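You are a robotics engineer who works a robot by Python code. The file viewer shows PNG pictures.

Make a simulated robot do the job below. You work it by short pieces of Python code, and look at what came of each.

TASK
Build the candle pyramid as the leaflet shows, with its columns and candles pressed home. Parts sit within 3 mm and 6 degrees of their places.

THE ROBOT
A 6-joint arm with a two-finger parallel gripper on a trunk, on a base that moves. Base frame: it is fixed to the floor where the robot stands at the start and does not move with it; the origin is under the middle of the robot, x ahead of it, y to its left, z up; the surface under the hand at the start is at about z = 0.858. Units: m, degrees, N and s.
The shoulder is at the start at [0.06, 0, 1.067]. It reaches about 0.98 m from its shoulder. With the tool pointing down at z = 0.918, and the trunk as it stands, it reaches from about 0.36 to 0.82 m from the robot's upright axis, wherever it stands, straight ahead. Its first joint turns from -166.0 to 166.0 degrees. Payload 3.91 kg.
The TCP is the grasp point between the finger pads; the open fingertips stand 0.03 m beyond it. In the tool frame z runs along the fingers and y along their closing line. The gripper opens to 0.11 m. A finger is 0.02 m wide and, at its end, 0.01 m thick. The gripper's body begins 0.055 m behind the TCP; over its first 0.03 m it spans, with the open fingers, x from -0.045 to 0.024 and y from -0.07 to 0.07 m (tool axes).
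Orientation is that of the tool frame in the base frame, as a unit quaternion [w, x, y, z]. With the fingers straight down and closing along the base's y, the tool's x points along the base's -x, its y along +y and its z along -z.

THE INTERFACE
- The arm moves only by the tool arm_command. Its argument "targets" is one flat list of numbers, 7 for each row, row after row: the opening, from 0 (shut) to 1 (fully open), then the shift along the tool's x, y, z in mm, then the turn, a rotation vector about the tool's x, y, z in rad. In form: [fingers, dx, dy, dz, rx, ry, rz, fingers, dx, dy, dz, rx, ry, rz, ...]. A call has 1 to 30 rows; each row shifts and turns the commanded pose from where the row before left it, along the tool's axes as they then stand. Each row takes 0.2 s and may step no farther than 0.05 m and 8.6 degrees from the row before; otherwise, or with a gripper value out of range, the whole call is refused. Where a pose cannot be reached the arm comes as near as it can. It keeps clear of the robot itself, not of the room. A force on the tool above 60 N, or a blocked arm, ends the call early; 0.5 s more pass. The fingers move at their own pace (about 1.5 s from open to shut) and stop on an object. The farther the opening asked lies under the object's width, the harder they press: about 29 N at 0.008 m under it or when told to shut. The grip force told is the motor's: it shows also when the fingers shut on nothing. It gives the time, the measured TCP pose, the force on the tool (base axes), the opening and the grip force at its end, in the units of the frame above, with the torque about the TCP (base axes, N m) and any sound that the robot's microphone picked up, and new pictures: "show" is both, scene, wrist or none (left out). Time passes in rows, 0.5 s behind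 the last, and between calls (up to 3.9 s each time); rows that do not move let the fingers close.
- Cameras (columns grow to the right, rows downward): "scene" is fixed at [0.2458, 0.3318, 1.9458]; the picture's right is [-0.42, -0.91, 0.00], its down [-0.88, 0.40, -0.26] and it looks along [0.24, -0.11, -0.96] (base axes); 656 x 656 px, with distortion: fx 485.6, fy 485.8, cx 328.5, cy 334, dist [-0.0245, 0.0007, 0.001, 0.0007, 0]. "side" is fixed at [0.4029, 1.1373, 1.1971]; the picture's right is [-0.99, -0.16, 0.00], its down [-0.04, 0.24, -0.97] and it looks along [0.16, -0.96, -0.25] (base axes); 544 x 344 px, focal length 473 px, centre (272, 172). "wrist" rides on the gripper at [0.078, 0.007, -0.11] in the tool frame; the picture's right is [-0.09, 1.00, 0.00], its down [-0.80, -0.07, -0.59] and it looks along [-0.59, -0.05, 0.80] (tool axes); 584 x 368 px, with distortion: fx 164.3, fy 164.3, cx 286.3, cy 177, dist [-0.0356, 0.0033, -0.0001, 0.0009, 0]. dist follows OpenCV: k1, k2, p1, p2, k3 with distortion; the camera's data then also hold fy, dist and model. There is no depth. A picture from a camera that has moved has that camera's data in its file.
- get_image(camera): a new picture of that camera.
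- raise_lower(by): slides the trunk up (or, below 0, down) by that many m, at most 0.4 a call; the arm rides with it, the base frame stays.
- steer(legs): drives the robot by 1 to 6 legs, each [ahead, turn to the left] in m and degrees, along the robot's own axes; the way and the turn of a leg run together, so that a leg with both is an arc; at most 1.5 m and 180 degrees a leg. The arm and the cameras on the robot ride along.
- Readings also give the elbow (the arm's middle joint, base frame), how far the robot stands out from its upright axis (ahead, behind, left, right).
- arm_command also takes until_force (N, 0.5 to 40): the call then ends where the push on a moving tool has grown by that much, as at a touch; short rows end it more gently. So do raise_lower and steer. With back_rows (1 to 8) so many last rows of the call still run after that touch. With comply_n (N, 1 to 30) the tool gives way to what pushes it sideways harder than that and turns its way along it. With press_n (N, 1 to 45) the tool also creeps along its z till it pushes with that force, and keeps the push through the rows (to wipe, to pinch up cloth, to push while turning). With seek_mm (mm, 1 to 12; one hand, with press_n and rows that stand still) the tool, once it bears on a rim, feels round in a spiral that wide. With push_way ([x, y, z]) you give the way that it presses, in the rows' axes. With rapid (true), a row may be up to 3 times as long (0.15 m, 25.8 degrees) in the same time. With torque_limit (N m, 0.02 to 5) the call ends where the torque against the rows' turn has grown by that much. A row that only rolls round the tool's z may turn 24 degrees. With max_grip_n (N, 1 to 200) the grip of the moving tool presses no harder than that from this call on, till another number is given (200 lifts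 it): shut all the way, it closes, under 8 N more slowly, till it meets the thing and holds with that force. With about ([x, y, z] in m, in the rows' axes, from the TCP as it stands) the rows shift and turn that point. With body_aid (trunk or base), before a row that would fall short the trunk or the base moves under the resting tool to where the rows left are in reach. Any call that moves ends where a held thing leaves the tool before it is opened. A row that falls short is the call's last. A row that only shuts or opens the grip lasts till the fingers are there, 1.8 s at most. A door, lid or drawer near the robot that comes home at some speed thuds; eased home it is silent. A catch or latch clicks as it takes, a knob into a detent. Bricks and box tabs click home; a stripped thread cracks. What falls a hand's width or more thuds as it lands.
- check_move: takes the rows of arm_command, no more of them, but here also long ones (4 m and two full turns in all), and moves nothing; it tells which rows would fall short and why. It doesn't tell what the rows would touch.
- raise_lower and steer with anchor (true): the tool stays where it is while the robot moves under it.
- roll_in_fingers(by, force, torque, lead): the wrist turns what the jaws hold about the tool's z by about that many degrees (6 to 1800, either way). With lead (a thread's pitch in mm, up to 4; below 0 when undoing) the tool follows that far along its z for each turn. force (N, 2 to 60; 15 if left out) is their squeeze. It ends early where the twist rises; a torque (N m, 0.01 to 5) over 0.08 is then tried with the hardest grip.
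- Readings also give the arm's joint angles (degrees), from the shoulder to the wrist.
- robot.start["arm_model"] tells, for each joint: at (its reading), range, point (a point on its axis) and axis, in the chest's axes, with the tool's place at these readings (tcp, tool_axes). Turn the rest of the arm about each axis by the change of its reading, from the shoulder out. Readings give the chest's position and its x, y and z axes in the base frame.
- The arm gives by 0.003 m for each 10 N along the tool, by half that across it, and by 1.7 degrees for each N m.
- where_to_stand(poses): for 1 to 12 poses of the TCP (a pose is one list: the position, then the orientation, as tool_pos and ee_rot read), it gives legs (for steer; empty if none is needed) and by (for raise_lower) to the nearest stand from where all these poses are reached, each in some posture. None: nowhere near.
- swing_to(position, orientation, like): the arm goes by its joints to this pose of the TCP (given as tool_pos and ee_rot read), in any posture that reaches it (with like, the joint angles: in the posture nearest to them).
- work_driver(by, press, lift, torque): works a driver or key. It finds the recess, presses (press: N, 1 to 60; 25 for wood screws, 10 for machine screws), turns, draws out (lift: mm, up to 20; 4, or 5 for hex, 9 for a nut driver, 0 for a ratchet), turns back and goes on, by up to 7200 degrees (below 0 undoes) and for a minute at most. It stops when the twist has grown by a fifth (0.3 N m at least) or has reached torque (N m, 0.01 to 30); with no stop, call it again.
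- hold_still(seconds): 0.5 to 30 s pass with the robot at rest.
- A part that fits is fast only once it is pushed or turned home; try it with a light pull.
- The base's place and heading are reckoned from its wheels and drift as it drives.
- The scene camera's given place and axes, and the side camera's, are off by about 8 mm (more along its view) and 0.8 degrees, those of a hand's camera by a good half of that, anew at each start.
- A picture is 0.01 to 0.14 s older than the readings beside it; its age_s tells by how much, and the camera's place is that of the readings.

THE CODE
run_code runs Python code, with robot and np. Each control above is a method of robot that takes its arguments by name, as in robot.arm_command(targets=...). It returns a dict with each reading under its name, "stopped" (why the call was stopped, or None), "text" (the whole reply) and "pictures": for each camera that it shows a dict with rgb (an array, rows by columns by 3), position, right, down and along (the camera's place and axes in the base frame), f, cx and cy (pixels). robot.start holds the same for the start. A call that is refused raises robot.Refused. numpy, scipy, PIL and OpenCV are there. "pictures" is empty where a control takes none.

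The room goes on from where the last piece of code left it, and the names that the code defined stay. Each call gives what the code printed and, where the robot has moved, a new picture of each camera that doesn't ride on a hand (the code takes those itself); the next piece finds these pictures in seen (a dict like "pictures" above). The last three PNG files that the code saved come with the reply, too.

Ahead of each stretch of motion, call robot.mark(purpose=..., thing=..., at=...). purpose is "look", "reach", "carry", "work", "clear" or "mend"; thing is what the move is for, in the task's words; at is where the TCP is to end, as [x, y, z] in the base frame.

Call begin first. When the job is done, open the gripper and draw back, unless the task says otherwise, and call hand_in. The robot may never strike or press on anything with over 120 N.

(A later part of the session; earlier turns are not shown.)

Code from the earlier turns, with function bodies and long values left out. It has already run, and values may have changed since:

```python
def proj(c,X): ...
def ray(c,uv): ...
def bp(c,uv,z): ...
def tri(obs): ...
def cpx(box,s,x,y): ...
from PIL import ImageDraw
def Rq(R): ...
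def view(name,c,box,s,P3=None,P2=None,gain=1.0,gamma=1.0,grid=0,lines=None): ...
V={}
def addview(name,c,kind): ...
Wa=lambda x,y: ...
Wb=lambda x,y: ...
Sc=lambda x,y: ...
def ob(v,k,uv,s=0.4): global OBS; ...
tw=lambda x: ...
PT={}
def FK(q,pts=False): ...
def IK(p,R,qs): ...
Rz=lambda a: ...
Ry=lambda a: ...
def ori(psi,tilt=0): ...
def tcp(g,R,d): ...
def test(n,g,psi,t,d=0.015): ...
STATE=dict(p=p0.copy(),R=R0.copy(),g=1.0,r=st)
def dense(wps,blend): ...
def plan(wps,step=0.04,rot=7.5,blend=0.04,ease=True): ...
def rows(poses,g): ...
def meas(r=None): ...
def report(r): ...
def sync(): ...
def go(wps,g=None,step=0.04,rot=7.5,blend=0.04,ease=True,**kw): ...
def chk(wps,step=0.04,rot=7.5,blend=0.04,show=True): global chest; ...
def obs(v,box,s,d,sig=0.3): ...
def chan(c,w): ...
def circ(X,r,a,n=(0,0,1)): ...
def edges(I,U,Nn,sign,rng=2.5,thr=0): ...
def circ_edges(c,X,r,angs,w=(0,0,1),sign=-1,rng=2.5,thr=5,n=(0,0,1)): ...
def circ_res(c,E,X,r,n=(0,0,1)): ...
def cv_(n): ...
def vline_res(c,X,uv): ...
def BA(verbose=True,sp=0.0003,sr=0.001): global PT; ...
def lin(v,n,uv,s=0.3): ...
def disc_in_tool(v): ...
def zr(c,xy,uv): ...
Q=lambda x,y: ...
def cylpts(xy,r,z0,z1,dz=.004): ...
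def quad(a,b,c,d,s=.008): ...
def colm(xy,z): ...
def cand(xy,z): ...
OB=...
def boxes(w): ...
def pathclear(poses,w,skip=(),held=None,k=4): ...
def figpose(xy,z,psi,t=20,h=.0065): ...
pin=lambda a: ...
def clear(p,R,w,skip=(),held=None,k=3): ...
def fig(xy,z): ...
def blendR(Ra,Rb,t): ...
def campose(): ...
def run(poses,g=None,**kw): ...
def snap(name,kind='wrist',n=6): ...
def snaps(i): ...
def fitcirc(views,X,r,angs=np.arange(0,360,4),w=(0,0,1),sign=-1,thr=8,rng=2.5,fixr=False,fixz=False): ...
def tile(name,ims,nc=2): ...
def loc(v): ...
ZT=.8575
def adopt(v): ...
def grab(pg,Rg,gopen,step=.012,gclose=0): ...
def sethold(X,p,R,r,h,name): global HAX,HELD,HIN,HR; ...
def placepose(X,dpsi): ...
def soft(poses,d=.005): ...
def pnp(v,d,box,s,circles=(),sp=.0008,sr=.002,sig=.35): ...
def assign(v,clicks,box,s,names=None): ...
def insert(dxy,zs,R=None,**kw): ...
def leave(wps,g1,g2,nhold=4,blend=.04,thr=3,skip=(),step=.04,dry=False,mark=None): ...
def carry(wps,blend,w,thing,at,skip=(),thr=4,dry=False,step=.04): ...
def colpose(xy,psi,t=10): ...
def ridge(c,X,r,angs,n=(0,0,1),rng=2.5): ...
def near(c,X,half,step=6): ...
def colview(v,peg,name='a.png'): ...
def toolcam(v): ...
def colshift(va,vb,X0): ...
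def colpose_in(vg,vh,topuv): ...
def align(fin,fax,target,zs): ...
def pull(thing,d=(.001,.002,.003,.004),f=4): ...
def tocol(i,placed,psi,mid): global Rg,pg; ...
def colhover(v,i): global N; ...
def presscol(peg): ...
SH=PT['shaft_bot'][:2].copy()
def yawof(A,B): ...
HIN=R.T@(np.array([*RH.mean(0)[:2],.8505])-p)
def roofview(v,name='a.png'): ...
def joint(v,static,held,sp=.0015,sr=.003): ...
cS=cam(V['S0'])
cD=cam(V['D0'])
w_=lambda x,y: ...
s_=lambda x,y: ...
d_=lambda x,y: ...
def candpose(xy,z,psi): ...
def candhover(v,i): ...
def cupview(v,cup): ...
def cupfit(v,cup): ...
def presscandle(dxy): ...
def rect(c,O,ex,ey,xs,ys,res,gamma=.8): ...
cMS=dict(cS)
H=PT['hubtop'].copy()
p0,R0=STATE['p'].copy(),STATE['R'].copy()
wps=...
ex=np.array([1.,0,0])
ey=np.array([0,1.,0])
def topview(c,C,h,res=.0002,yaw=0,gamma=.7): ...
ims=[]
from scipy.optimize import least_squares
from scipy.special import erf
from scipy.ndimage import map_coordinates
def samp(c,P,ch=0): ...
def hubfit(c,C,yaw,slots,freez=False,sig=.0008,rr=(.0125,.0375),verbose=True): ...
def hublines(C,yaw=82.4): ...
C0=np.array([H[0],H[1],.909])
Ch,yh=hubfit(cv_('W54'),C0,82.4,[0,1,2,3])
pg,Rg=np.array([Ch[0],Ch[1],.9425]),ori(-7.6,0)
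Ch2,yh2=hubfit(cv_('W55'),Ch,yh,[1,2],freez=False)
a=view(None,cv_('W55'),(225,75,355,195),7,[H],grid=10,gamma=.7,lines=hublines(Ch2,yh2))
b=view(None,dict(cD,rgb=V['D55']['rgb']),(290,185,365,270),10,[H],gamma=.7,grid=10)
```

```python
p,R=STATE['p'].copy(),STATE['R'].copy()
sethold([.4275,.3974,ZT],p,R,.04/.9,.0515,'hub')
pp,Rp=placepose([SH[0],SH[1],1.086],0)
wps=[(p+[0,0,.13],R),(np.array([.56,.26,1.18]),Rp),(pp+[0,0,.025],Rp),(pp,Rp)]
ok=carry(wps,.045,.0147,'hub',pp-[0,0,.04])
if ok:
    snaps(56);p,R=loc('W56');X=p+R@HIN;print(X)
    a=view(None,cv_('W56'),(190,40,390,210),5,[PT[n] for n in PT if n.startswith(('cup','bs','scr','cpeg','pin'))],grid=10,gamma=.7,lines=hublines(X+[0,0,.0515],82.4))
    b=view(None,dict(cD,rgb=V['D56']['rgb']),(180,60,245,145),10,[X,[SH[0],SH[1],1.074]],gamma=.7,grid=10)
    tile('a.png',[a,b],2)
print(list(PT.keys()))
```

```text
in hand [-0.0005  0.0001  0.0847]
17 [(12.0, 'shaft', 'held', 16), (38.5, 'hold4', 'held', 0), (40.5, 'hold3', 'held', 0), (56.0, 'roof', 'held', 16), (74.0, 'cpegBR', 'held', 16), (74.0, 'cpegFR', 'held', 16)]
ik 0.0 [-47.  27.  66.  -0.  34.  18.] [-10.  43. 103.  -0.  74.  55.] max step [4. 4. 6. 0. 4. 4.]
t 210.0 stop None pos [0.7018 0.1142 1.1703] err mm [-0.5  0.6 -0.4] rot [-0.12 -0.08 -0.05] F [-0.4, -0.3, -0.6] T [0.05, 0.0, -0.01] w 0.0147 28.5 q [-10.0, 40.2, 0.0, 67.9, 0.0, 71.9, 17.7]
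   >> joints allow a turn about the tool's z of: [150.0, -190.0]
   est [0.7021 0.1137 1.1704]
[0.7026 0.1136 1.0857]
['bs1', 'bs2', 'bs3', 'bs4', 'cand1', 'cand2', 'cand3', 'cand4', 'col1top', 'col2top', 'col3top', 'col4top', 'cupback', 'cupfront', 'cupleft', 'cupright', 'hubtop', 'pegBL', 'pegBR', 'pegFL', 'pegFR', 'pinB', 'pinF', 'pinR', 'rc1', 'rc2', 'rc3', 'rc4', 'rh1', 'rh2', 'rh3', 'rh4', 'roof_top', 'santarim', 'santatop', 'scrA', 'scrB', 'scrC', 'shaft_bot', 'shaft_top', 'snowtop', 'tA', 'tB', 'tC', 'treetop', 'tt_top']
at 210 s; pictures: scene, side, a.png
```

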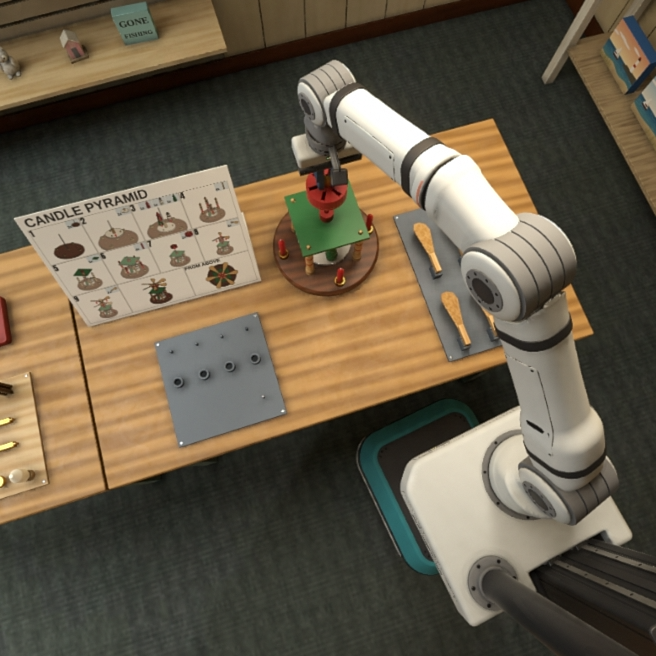

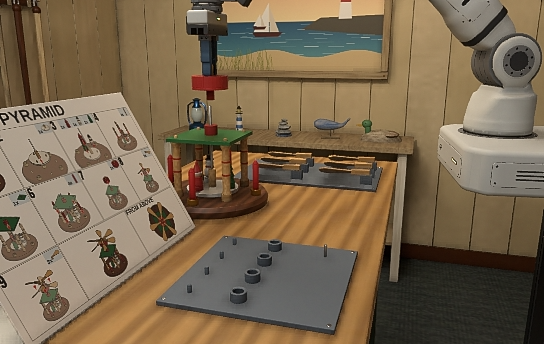

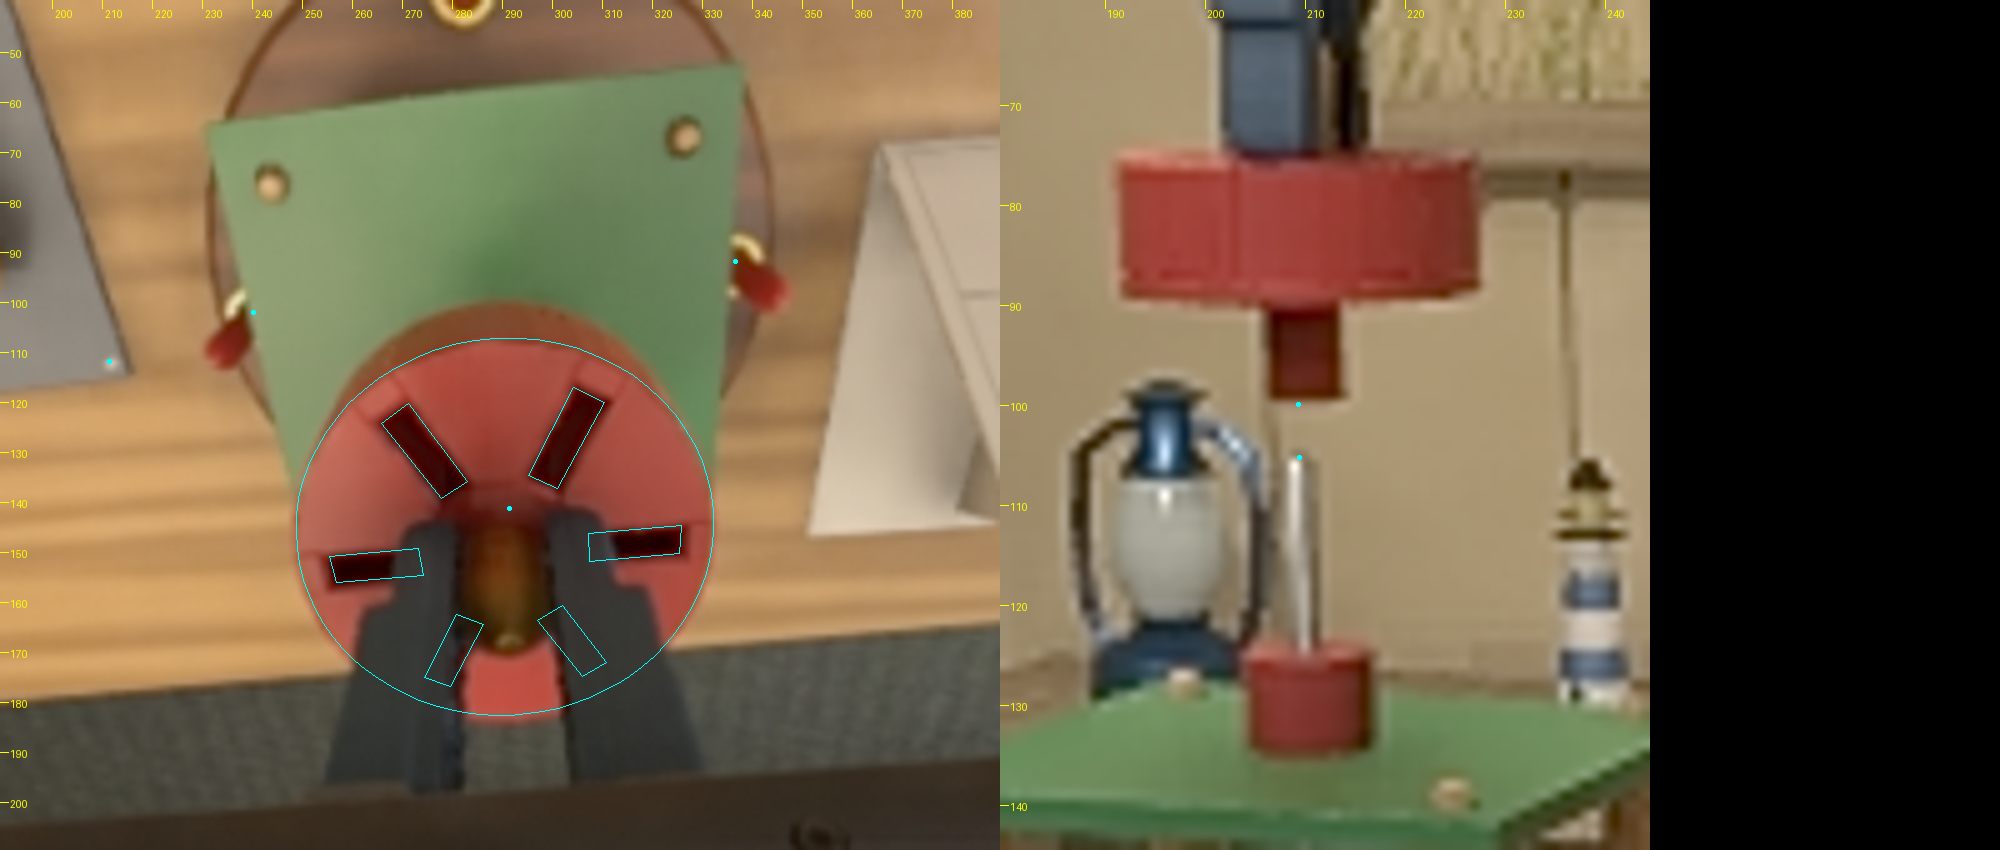

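```python
Dm=np.mean([np.asarray(robot.get_image(camera='side')['pictures']['side']['rgb'],float) for _ in range(4)]+[V['D56']['rgb']],0)
Sm=np.mean([np.asarray(robot.get_image(camera='scene')['pictures']['scene']['rgb'],float) for _ in range(4)]+[V['S56']['rgb']],0)
cDm=dict(cD,rgb=Dm);cSm=dict(cS,rgb=Sm)
def edgecentre(c,rowsv,x0,x1,f):
    out=[]
    for v in rowsv:
        I=f(np.asarray(c['rgb'],float)[v,x0:x1]);g=np.diff(I);x=np.arange(x0,x1-1)+.5
        def pk(gg):
            i=np.argmax(gg);s=slice(max(i-2,0),i+3);w_=np.maximum(gg[s],0);return (x[s]*w_).sum()/w_.sum()
        a,b=pk(g),pk(-g);out.append((v,a,b,(a+b)/2))
    return np.array(out)
redn=lambda I:-I[:,1]
for nm,rw,x0,x1 in [('body',range(78,88),187,232),('boss',range(92,99),203,218),('roofboss',range(126,133),203,222)]:
    E=edgecentre(cDm,rw,x0,x1,redn if nm!='roofboss' else (lambda I:I[:,0]-I[:,1]));m=E.mean(0)
    # axis prediction at that row
    zs=np.linspace(1.0,1.16,200);U=proj(cD,np.c_[np.full(200,SH[0]),np.full(200,SH[1]),zs]);up=np.interp(m[0],U[::-1,1],U[::-1,0])
    print(nm,np.round(m,2),'axis',round(up,2),'offset mm (−x)',round((m[3]-up)*2.25,2))
print(np.round(Dm[108:122,205:215].mean(0).mean(-1)), proj(cD,[[SH[0],SH[1],1.05]]))
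pins=[np.r_[PT[n][:2],1.0135] for n in ('pegFL','pegFR','pegBL','pegBR')]
c=cv_('W56')
ims=[]
for P_ in pins[:2]:
    u=proj(c,P_)[0];box=(int(u[0])-10,int(u[1])-10,int(u[0])+10,int(u[1])+10)
    ims.append(view(None,c,box,25,[P_],gamma=.8,lines=[circ([*P_[:2],1.0075],.0052,np.arange(0,361,10))]))
p,R=loc('W56');X=p+R@HIN
ims.append(view(None,cSm,(300,165,355,230),8,[[SH[0],SH[1],1.074]],gamma=.8,lines=[circ(X+[0,0,.0515],.04,np.arange(0,361,5)),circ(X+[0,0,.0205],.04,np.arange(0,361,5))]))
ims.append(view(None,cSm,(300,165,355,230),8,gamma=.8))
tile('a.png',ims,4)
```

```text
body [ 82.5  191.54 227.39 209.47] axis 208.67 offset mm (−x) 1.8
boss [ 95.   205.99 213.77 209.88] axis 209.1 offset mm (−x) 1.75
roofboss [129.   204.32 216.09 210.21] axis 210.28 offset mm (−x) -0.17
[ 31.  58.  64.  96. 148. 113.  66. 113. 106. 107.] [[209.8287 116.0242]]
at 210 s; pictures: a.png
```

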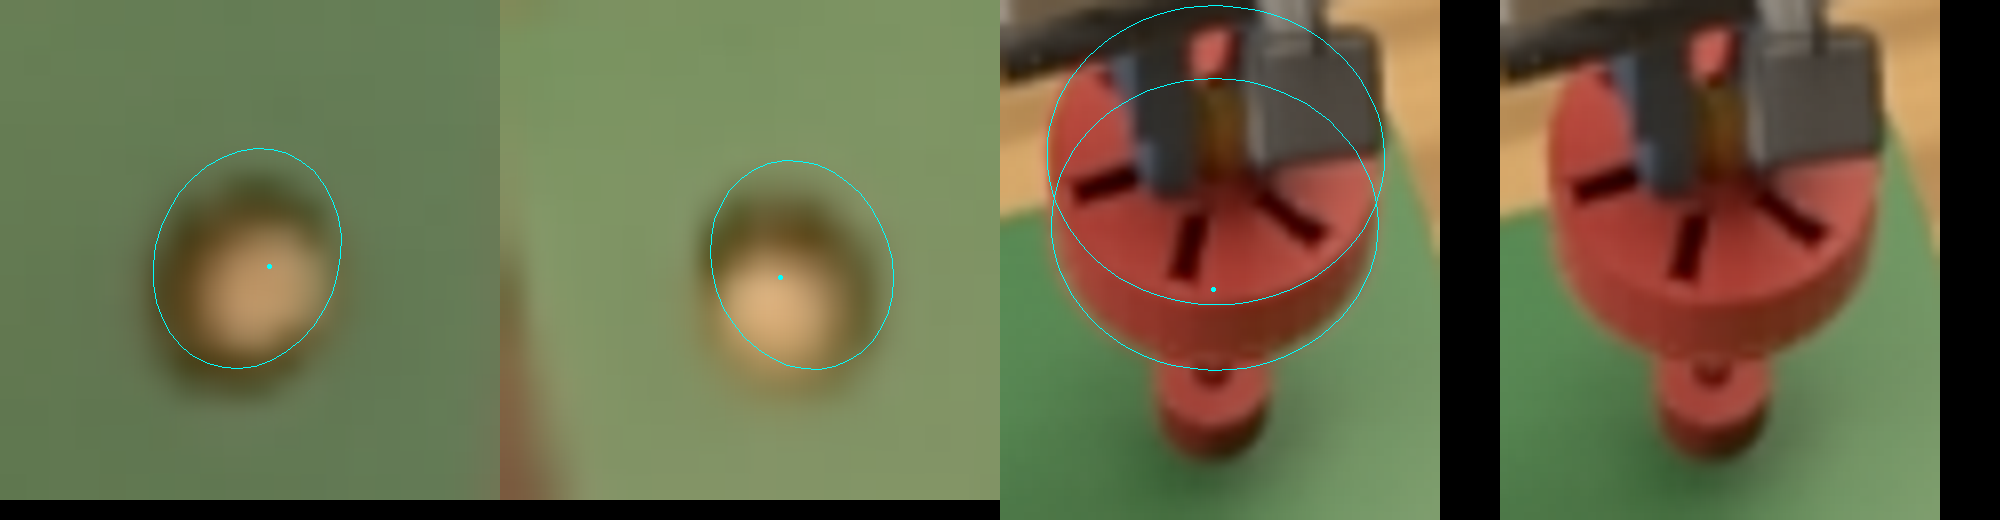

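```python
Cs,ys=hubfit(cSm,X+[0,0,.0515],82.4,[0,1,2],sig=.0011,rr=(.019,.0375))
print(Cs[:2]-SH[:2])
robot.mark(purpose='carry',thing='hub',at=[float(STATE['p'][0]+.002),float(STATE['p'][1]-.0005),1.135])
r=insert([.0020,-.0004],[.003,.006,.009,.012,.015,.018,.022,.026,.030,.034,.038,.042,.046,.050,.054],until_force=6,comply_n=2)
print(r['text'])
snaps(57);p,R=loc('W57');X=p+R@HIN;print(X)
a=view(None,cv_('W57'),(190,40,390,210),5,grid=10,gamma=.7,lines=hublines(X+[0,0,.0515],82.4))
b=view(None,dict(cD,rgb=V['D57']['rgb']),(180,60,245,145),10,[X,[SH[0],SH[1],1.074]],gamma=.7,grid=10)
tile('a.png',[a,b],2)
```

```text
hub [0.7027 0.1148 1.1372] yaw 82.95 rms 0.075
[-0.0001  0.0013]
t 213.1 stop stopped in row 13: the force on the tool changed by as much as was asked; the commanded pose now lies on the row's line, as far along as the tool got pos [0.7027 0.1133 1.1344] err mm [-1.4 -0.  18. ] rot [-0.12 -0.18 -0.03] F [0.8, -0.3, 1.4] T [-0.06, 0.01, 0.02] w 0.0147 29.1 q [-10.0, 42.0, 0.0, 70.3, 0.0, 67.6, 17.7]
   >> joints allow a turn about the tool's z of: [150.0, -190.0] | stopped in row 13: the force on the tool changed by as much as was asked; the commanded pose now lies on the row's line, as far along as the tool got
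   est [0.7024 0.1137 1.1342]
   went down 36.2 mm, xy [ 0.3 -0. ]
time_s: 213.1
tool_pos: [0.7027, 0.1133, 1.1344]
ee_rot: [0.002, 0.067, 0.998, -0.001]
wrist_force: [0.8, -0.3, 1.4]
ft_torque: [-0.06, 0.01, 0.02]
grip_width: 0.0147
gripper_force: 29.1
joint angles: [-10.0, 42.0, 0.0, 70.3, 0.0, 67.6, 17.7]
elbow: [0.3506, 0.0512, 1.4457]
joints allow a turn about the tool's z of: [150.0, -190.0]
trunk travel left (down, up): [-0.598, 0.012]
robot x, y, heading: [0.0025, 0.0007, -0.2]
stands out: [0.75, 0.26, 0.263, 0.263]
chest position: [-0.0003, 0.0001, 1.1723]
chest axes: [[1.0, 0.0, 0.0], [0.0, 1.0, 0.0], [0.0, 0.0, 1.0]]
stopped in row 13: the force on the tool changed by as much as was asked; the commanded pose now lies on the row's line, as far along as the tool got
[0.7031 0.1135 1.0495]
at 213 s; pictures: scene, side, a.png
```

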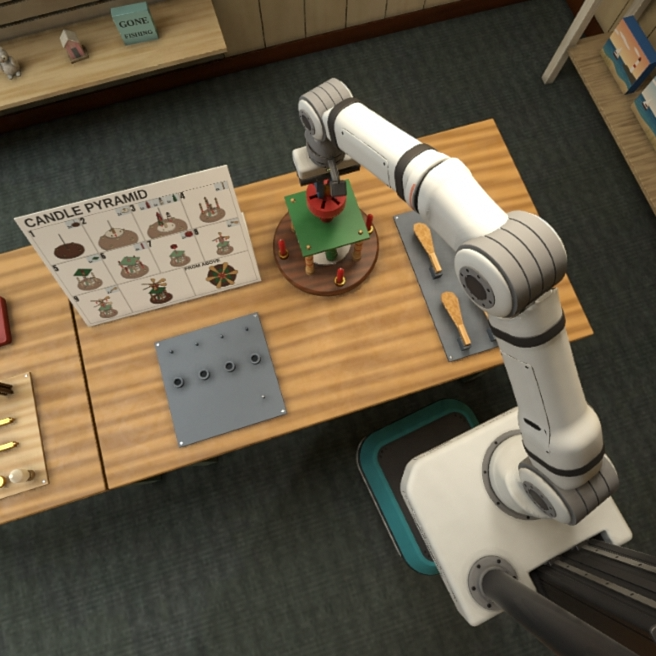

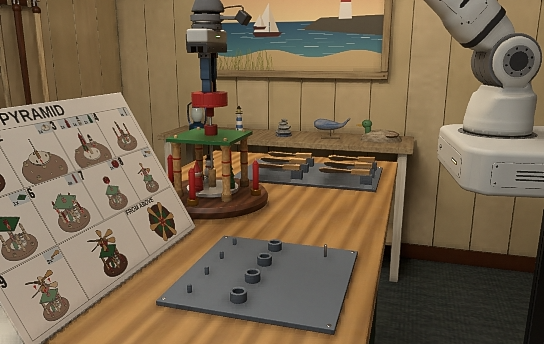

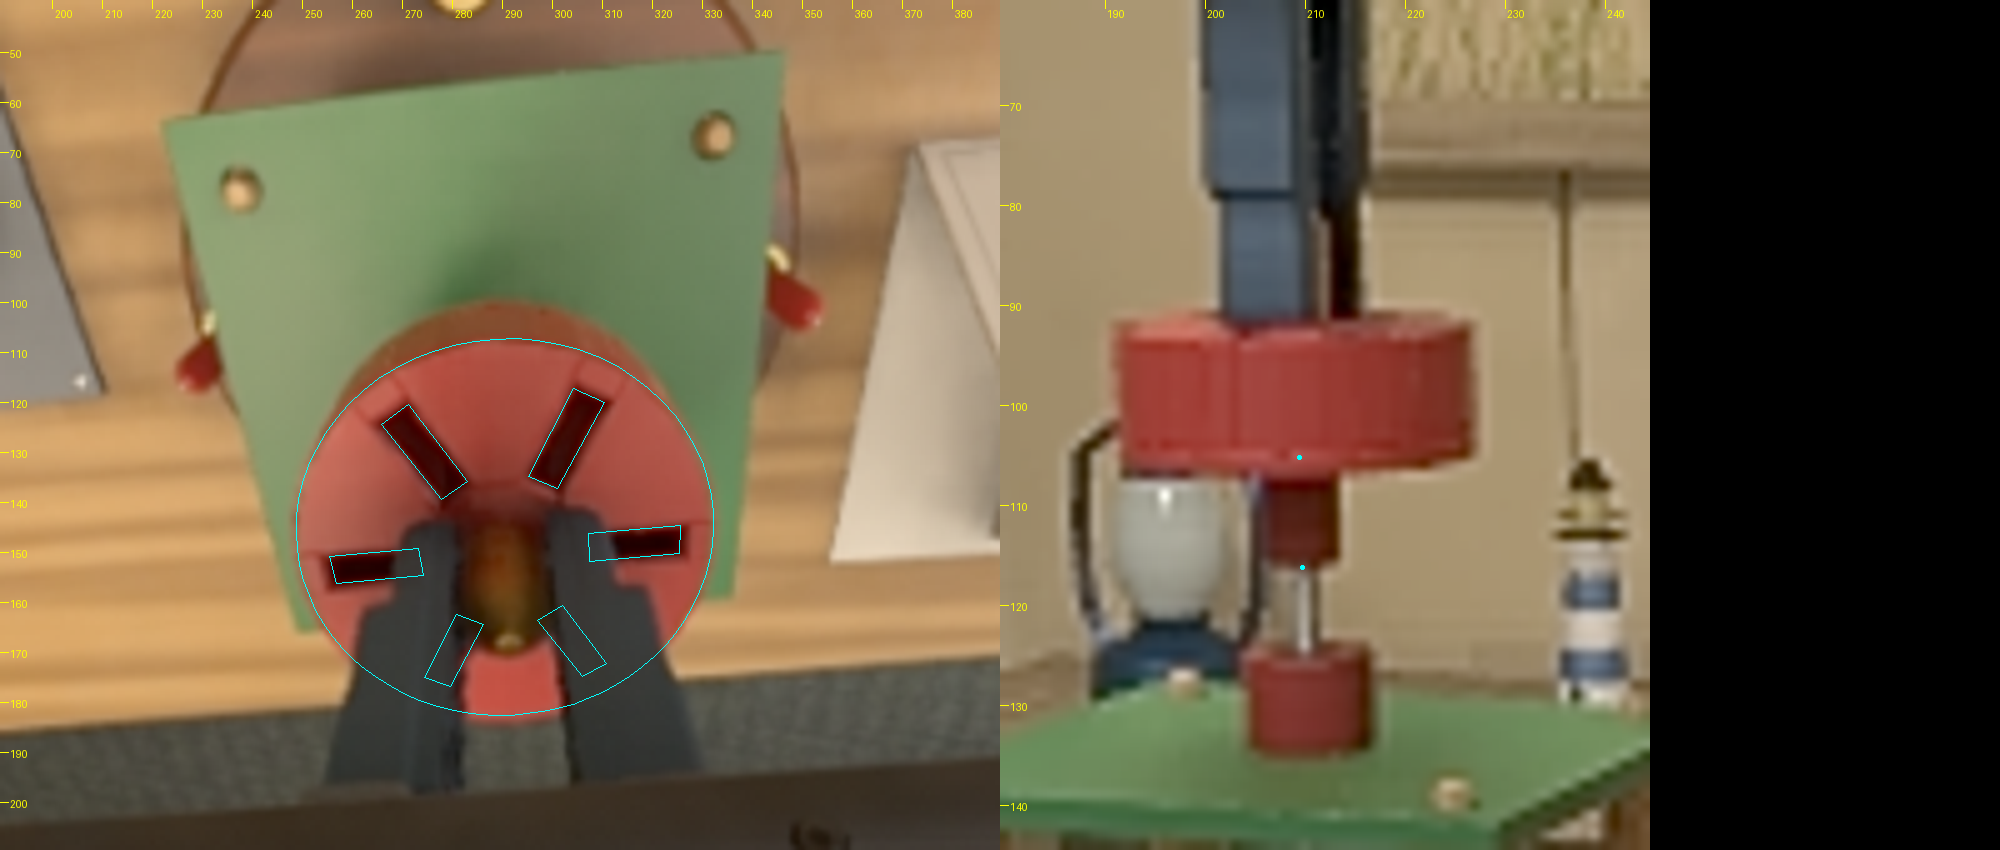

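```python
HZ=X[2]+.0515;print(HZ)
a=view(None,cv_('W34'),(0,70,200,220),8,gamma=.7,grid=10);a.save('a.png')
b=view(None,cv_('W0'),(245,0,395,185),7,gamma=.8,grid=10);b.save('b.png')
c_=view(None,cv_('W1'),(20,0,240,150),7,gamma=.7,grid=10);c_.save('c.png')
```

```text
1.101012518115259
at 213 s; pictures: a.png, b.png, c.png
```

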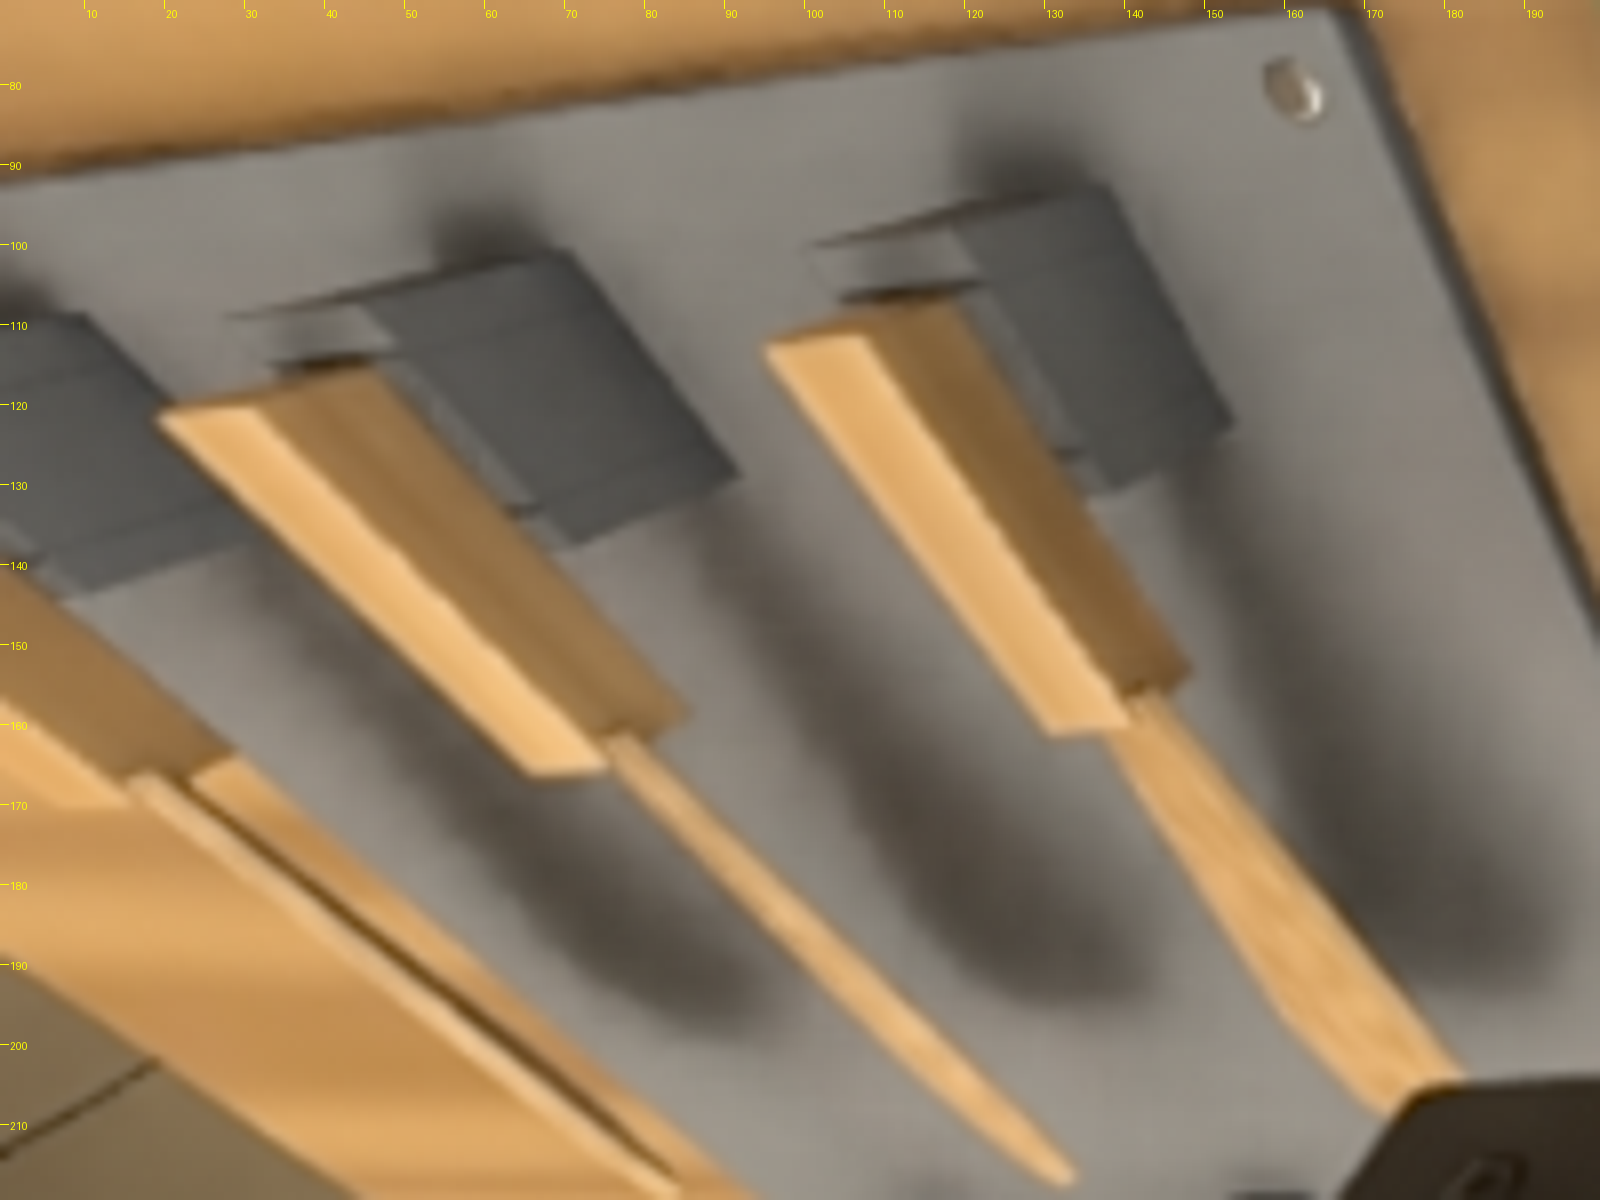

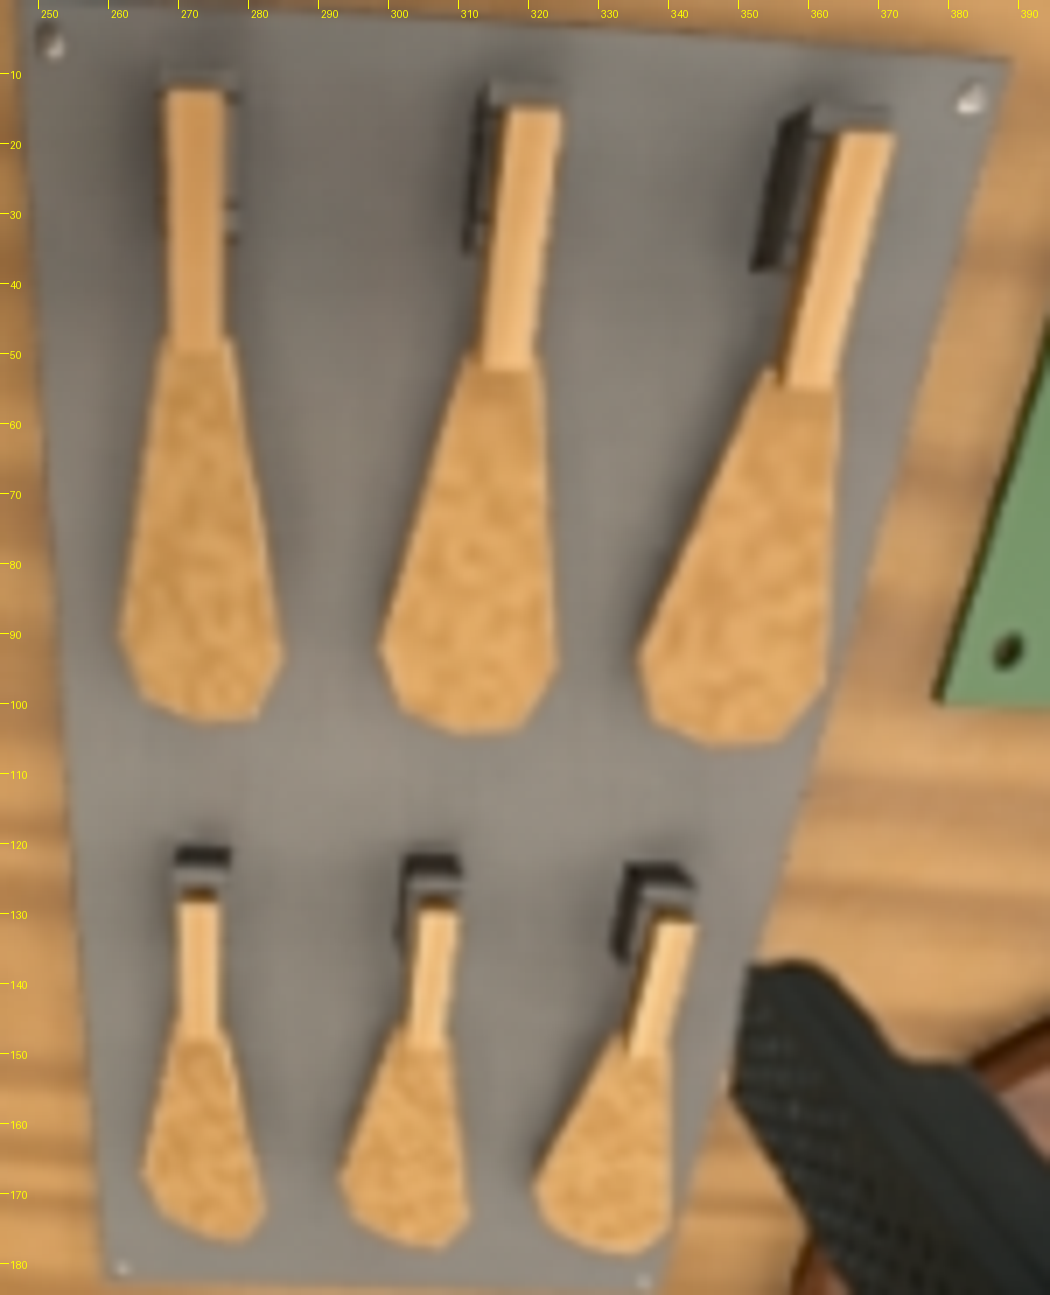

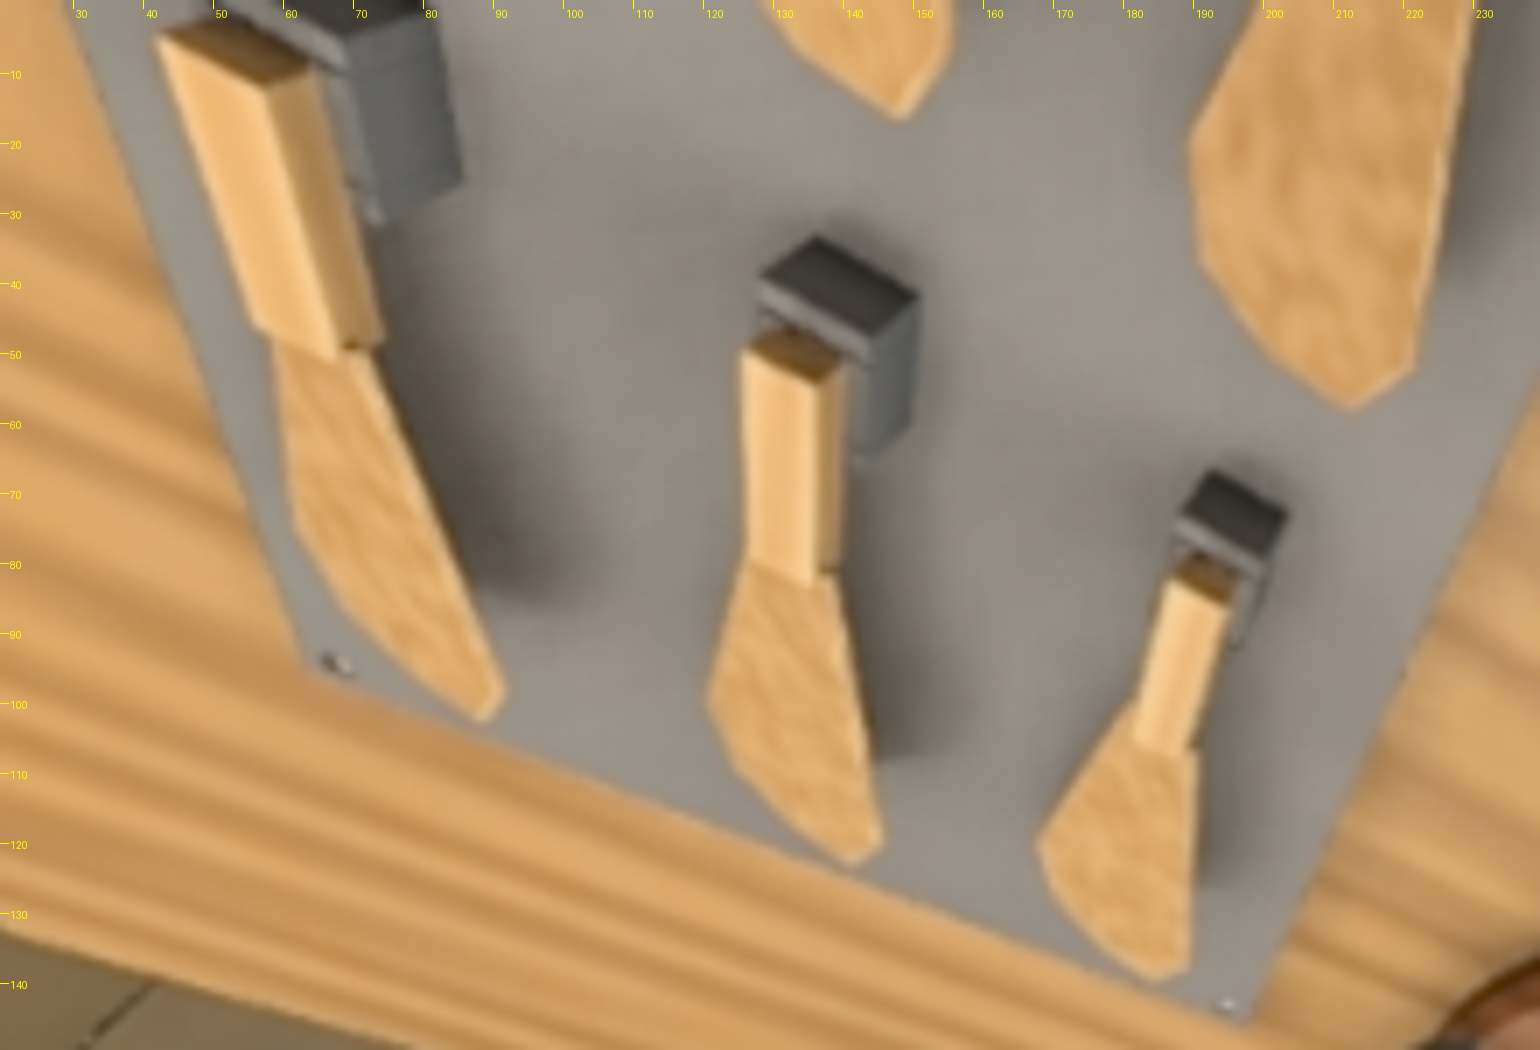

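```python
bx34=(0,70,200,220);bx0=(245,0,395,185);bx1=(20,0,240,150)
O34={'N1':[(764,347),(865,336),(1051,735),(1131,724)],'N2':[(160,416),(255,408),(530,776),(607,769)]}
O0={'N1':[(839,130),(895,133),(786,385),(834,389)],'N2':[(508,106),(562,109),(482,368),(530,370)],'N3':[(165,89),(224,90),(168,348),(222,349)],
'F1':[(658,922),(696,923),(629,1057),(664,1058)],'F2':[(420,910),(460,911),(411,1047),(447,1048)],'F3':[(179,902),(220,903),(181,1039),(218,1040)]}
O1={'F3':[(157,38),(266,87),(254,323),(336,361)],'F2':[(741,351),(818,384),(748,558),(813,585)],'F1':[(1169,578),(1226,605),(1133,738),(1181,758)]}
for n in O0:
    Xs=[]
    for k in range(4):
        ob=[(cv_('W0'),np.ravel(cpx(bx0,7,*O0[n][k])))]
        if n in O34: ob.append((cv_('W34'),np.ravel(cpx(bx34,8,*O34[n][k]))))
        if n in O1: ob.append((cv_('W1'),np.ravel(cpx(bx1,7,*O1[n][k]))))
        if len(ob)>1: Xk,e=tri(ob)
        else: Xk,e=bp(ob[0][0],ob[0][1],.8945)[0],None
        Xs.append(Xk);print(n,k,Xk,e)
    Xs=np.array(Xs);d=Xs[2:].mean(0)-Xs[:2].mean(0)
    print(n,'inner mid',Xs[:2].mean(0),'len',np.linalg.norm(d),'yaw',np.degrees(np.arctan2(d[1],d[0])),'w',np.linalg.norm(Xs[1]-Xs[0]),np.linalg.norm(Xs[3]-Xs[2]))
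# stem bottom & holder
c=cv_('W34')
def vert(c,uv,xy):
    d=ray(c,uv)[0];o=c['position'];t=np.dot(np.array(xy[:2])-o[:2],d[:2])/np.dot(d[:2],d[:2]);return o+t*d
Xn,_=tri([(cv_('W0'),np.ravel(cpx(bx0,7,*O0['N1'][3]))),(c,np.ravel(cpx(bx34,8,*O34['N1'][3])))])
print('stem bottom',vert(c,cpx(bx34,8,1192,672),Xn))
hb=bp(c,cpx(bx34,8,1108,184),ZT)[0];hb2=bp(c,cpx(bx34,8,1236,428),ZT)[0];print('holder',hb,hb2,vert(c,cpx(bx34,8,950,228),hb),vert(c,cpx(bx34,8,1112,492),hb2))
```

```text
N1 0 [ 0.3369 -0.0761  0.8937] [array([-0. ,  0.5]), array([-0.7, -0.7])]
N1 1 [ 0.3384 -0.0637  0.8944] [array([-0.1,  0.5]), array([-0.7, -0.8])]
N1 2 [ 0.3837 -0.0812  0.8938] [array([0. , 0.4]), array([-0.4, -0.4])]
N1 3 [ 0.3849 -0.0695  0.8941] [array([-0., -0.]), array([0., 0.])]
N1 inner mid [ 0.3376 -0.0699  0.8941] len 0.04698579842274697 yaw -6.6159755924418056 w 0.012492594835399913 0.01176342042262779
N2 0 [ 0.327  -0.1498  0.8941] [array([0. , 0.6]), array([-1. , -0.7])]
N2 1 [ 0.3287 -0.138   0.8942] [array([-0. ,  0.7]), array([-1.2, -0.9])]
N2 2 [ 0.374  -0.1556  0.8938] [array([0. , 0.3]), array([-0.5, -0.4])]
N2 3 [ 0.3754 -0.1439  0.8938] [array([0. , 0.3]), array([-0.5, -0.4])]
N2 inner mid [ 0.3279 -0.1439  0.8941] len 0.04721578871842951 yaw -7.125624687016991 w 0.011970097444632786 0.011707319047811022
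N3 0 [ 0.3166 -0.2244  0.8945] None
N3 1 [ 0.3181 -0.2116  0.8945] None
N3 2 [ 0.3625 -0.2307  0.8945] None
N3 3 [ 0.364  -0.2178  0.8945] None
N3 inner mid [ 0.3173 -0.218   0.8945] len 0.046304017481653754 yaw -7.799390121572718 w 0.01285042170088674 0.012938893909259983
F1 0 [ 0.5206 -0.1     0.8923] [array([0.1, 0.2]), array([-0.1, -0.3])]
F1 1 [ 0.5216 -0.0882  0.8925] [array([0., 0.]), array([-0., -0.])]
F1 2 [ 0.5683 -0.1051  0.891 ] [array([0. , 0.1]), array([-0. , -0.1])]
F1 3 [ 0.5686 -0.0939  0.8922] [array([-0.1, -0.2]), array([0.1, 0.3])]
F1 inner mid [ 0.5211 -0.0941  0.8924] len 0.04765374261104268 yaw -6.53081650185048 w 0.01177596115543657 0.011316724674079228
F2 0 [ 0.5101 -0.1743  0.8932] [array([0.2, 0.5]), array([-0.3, -1. ])]
F2 1 [ 0.511  -0.1622  0.8929] [array([0.1, 0.2]), array([-0.1, -0.3])]
F2 2 [ 0.5558 -0.1791  0.8944] [array([0. , 0.1]), array([-0.1, -0.2])]
F2 3 [ 0.5566 -0.1673  0.8947] [array([-0. , -0.1]), array([0.1, 0.2])]
F2 inner mid [ 0.5105 -0.1682  0.893 ] len 0.04595837019816653 yaw -6.234247913581316 w 0.012156027028808478 0.011757576951125111
F3 0 [ 0.5006 -0.2484  0.8929] [array([0.2, 0.5]), array([-0.9, -1.5])]
F3 1 [ 0.5014 -0.2361  0.8929] [array([0.1, 0.2]), array([-0.2, -0.5])]
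F3 2 [ 0.5477 -0.2553  0.8909] [array([0.2, 0.3]), array([-0.4, -0.7])]
F3 3 [ 0.548  -0.2429  0.8928] [array([0.1, 0.1]), array([-0.2, -0.3])]
F3 inner mid [ 0.501  -0.2423  0.8929] len 0.04741071393347506 yaw -8.308731396679448 w 0.012345522489686376 0.012521880283979379
stem bottom [ 0.3844 -0.0696  0.8821]
holder [ 0.3324 -0.0598  0.8575] [ 0.362  -0.064   0.8575] [ 0.3323 -0.0598  0.8811] [ 0.3616 -0.0641  0.8805]
at 213 s; pictures: none, as the robot has not moved
```

```python
BY=-7.55;eb=Rz(BY)@ex;nb=Rz(BY)@ey
BL={n:np.array([.3376,-.0699,.882])+eb*.1847*(n[0]=='F')-nb*.075*(int(n[1])-1) for n in O0}
print(BL)
def bladepts(O,yaw,tenon=False):
    P=[[x,y,z] for x in np.linspace(0,.047,17) for y in (-.006,0,.006) for z in (0,.006,.012)]
    for x in np.linspace(.047,.133,30):
        hw=np.interp(x,[.047,.115,.128,.133],[.009,.023,.016,.006])
        for t in np.linspace(-1,1,9): P.append([x,t*hw*.866,.006+t*hw*.5+.0015]);P.append([x,t*hw*.866,.006+t*hw*.5-.0015])
    return np.array(O)+np.array(P)@Rz(yaw).T
for n in BL:
    OB['b'+n]=bladepts(BL[n],BY)
    OB['h'+n]=BL[n]+np.array([[x,y,-.001] for x in np.linspace(-.004,.026,11) for y in np.linspace(-.009,.009,7)])@Rz(BY).T
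HC=np.array([SH[0],SH[1],1.101])
OB['hub']=np.array([[HC[0]+r*np.cos(a),HC[1]+r*np.sin(a),HC[2]+z] for a in np.radians(np.arange(0,360,6)) for r,z in [(.04,0),(.035,0),(.03,0),(.025,0),(.02,0),(.012,0),(.04,-.015),(.04,-.031)]])
OB['finial']=np.array([[HC[0]+r*np.cos(a),HC[1]+r*np.sin(a),HC[2]+z] for a in np.radians(np.arange(0,360,20)) for r,z in [(.007,.003),(.007,.011),(.007,.02),(.004,.026),(.0,.031)]])
def clear(p,R,w,skip=(),held=None,k=3):
    out=[];Bx=boxes(w)
    if isinstance(held,dict): Bx.update(held)
    elif held is not None: Bx['held']=held
    for n,P in OB.items():
        if n in skip: continue
        Q_=(P-p)@R
        if np.abs(Q_).max(1).min()>.33: continue
        best=(999,n,'')
        for b,bb in Bx.items():
            Qb=Q_-bb[0]
            if len(bb)>2: Qb=Qb@bb[2]
            d=np.linalg.norm(np.maximum(np.abs(Qb)-bb[1],0),axis=1).min(); best=min(best,(round(float(d)*1e3,1),n,b))
        out.append(best)
    return sorted(out)[:k]
SG=.027
def bladegrip(O,yaw): return np.array(O)+Rz(yaw)@np.array([SG,0,.0325]),ori(yaw,0)
for n in BL:
    pg,Rg=bladegrip(BL[n],BY)
    rr=robot.check_move(targets=rows([(np.array([pg[0],pg[1],1.15]),Rg),(pg,Rg)],.25));print(n,pg,rr['text'][:300].replace('\n',' | '))
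def bladelines(O,yaw,R=None):
    R=Rz(yaw) if R is None else R
    L=[[[0,-.006,.012],[.047,-.006,.012],[.047,.006,.012],[0,.006,.012],[0,-.006,.012]],[[0,-.006,.012],[0,-.006,0],[0,.006,0],[0,.006,.012]]]
    return [np.array(O)+np.array(l)@R.T for l in L]
view('a.png',cv_('W56'),(60,0,240,130),8,gamma=.8,grid=10,lines=sum([bladelines(BL[n],BY) for n in BL if n[0]=='F'],[])+[OB['bF1'][-540:]])
```

```text
{'N1': array([ 0.3376, -0.0699,  0.882 ]), 'N2': array([ 0.3277, -0.1442,  0.882 ]), 'N3': array([ 0.3179, -0.2186,  0.882 ]), 'F1': array([ 0.5207, -0.0942,  0.882 ]), 'F2': array([ 0.5108, -0.1685,  0.882 ]), 'F3': array([ 0.501 , -0.2429,  0.882 ])}
N1 [ 0.3644 -0.0734  0.9145] every row is in reach
N2 [ 0.3545 -0.1478  0.9145] every row is in reach
N3 [ 0.3447 -0.2221  0.9145] every row is in reach
F1 [ 0.5475 -0.0977  0.9145] every row is in reach
F2 [ 0.5376 -0.1721  0.9145] every row is in reach
F3 [ 0.5278 -0.2464  0.9145] every row is in reach
at 213 s; pictures: scene, side, a.png
```

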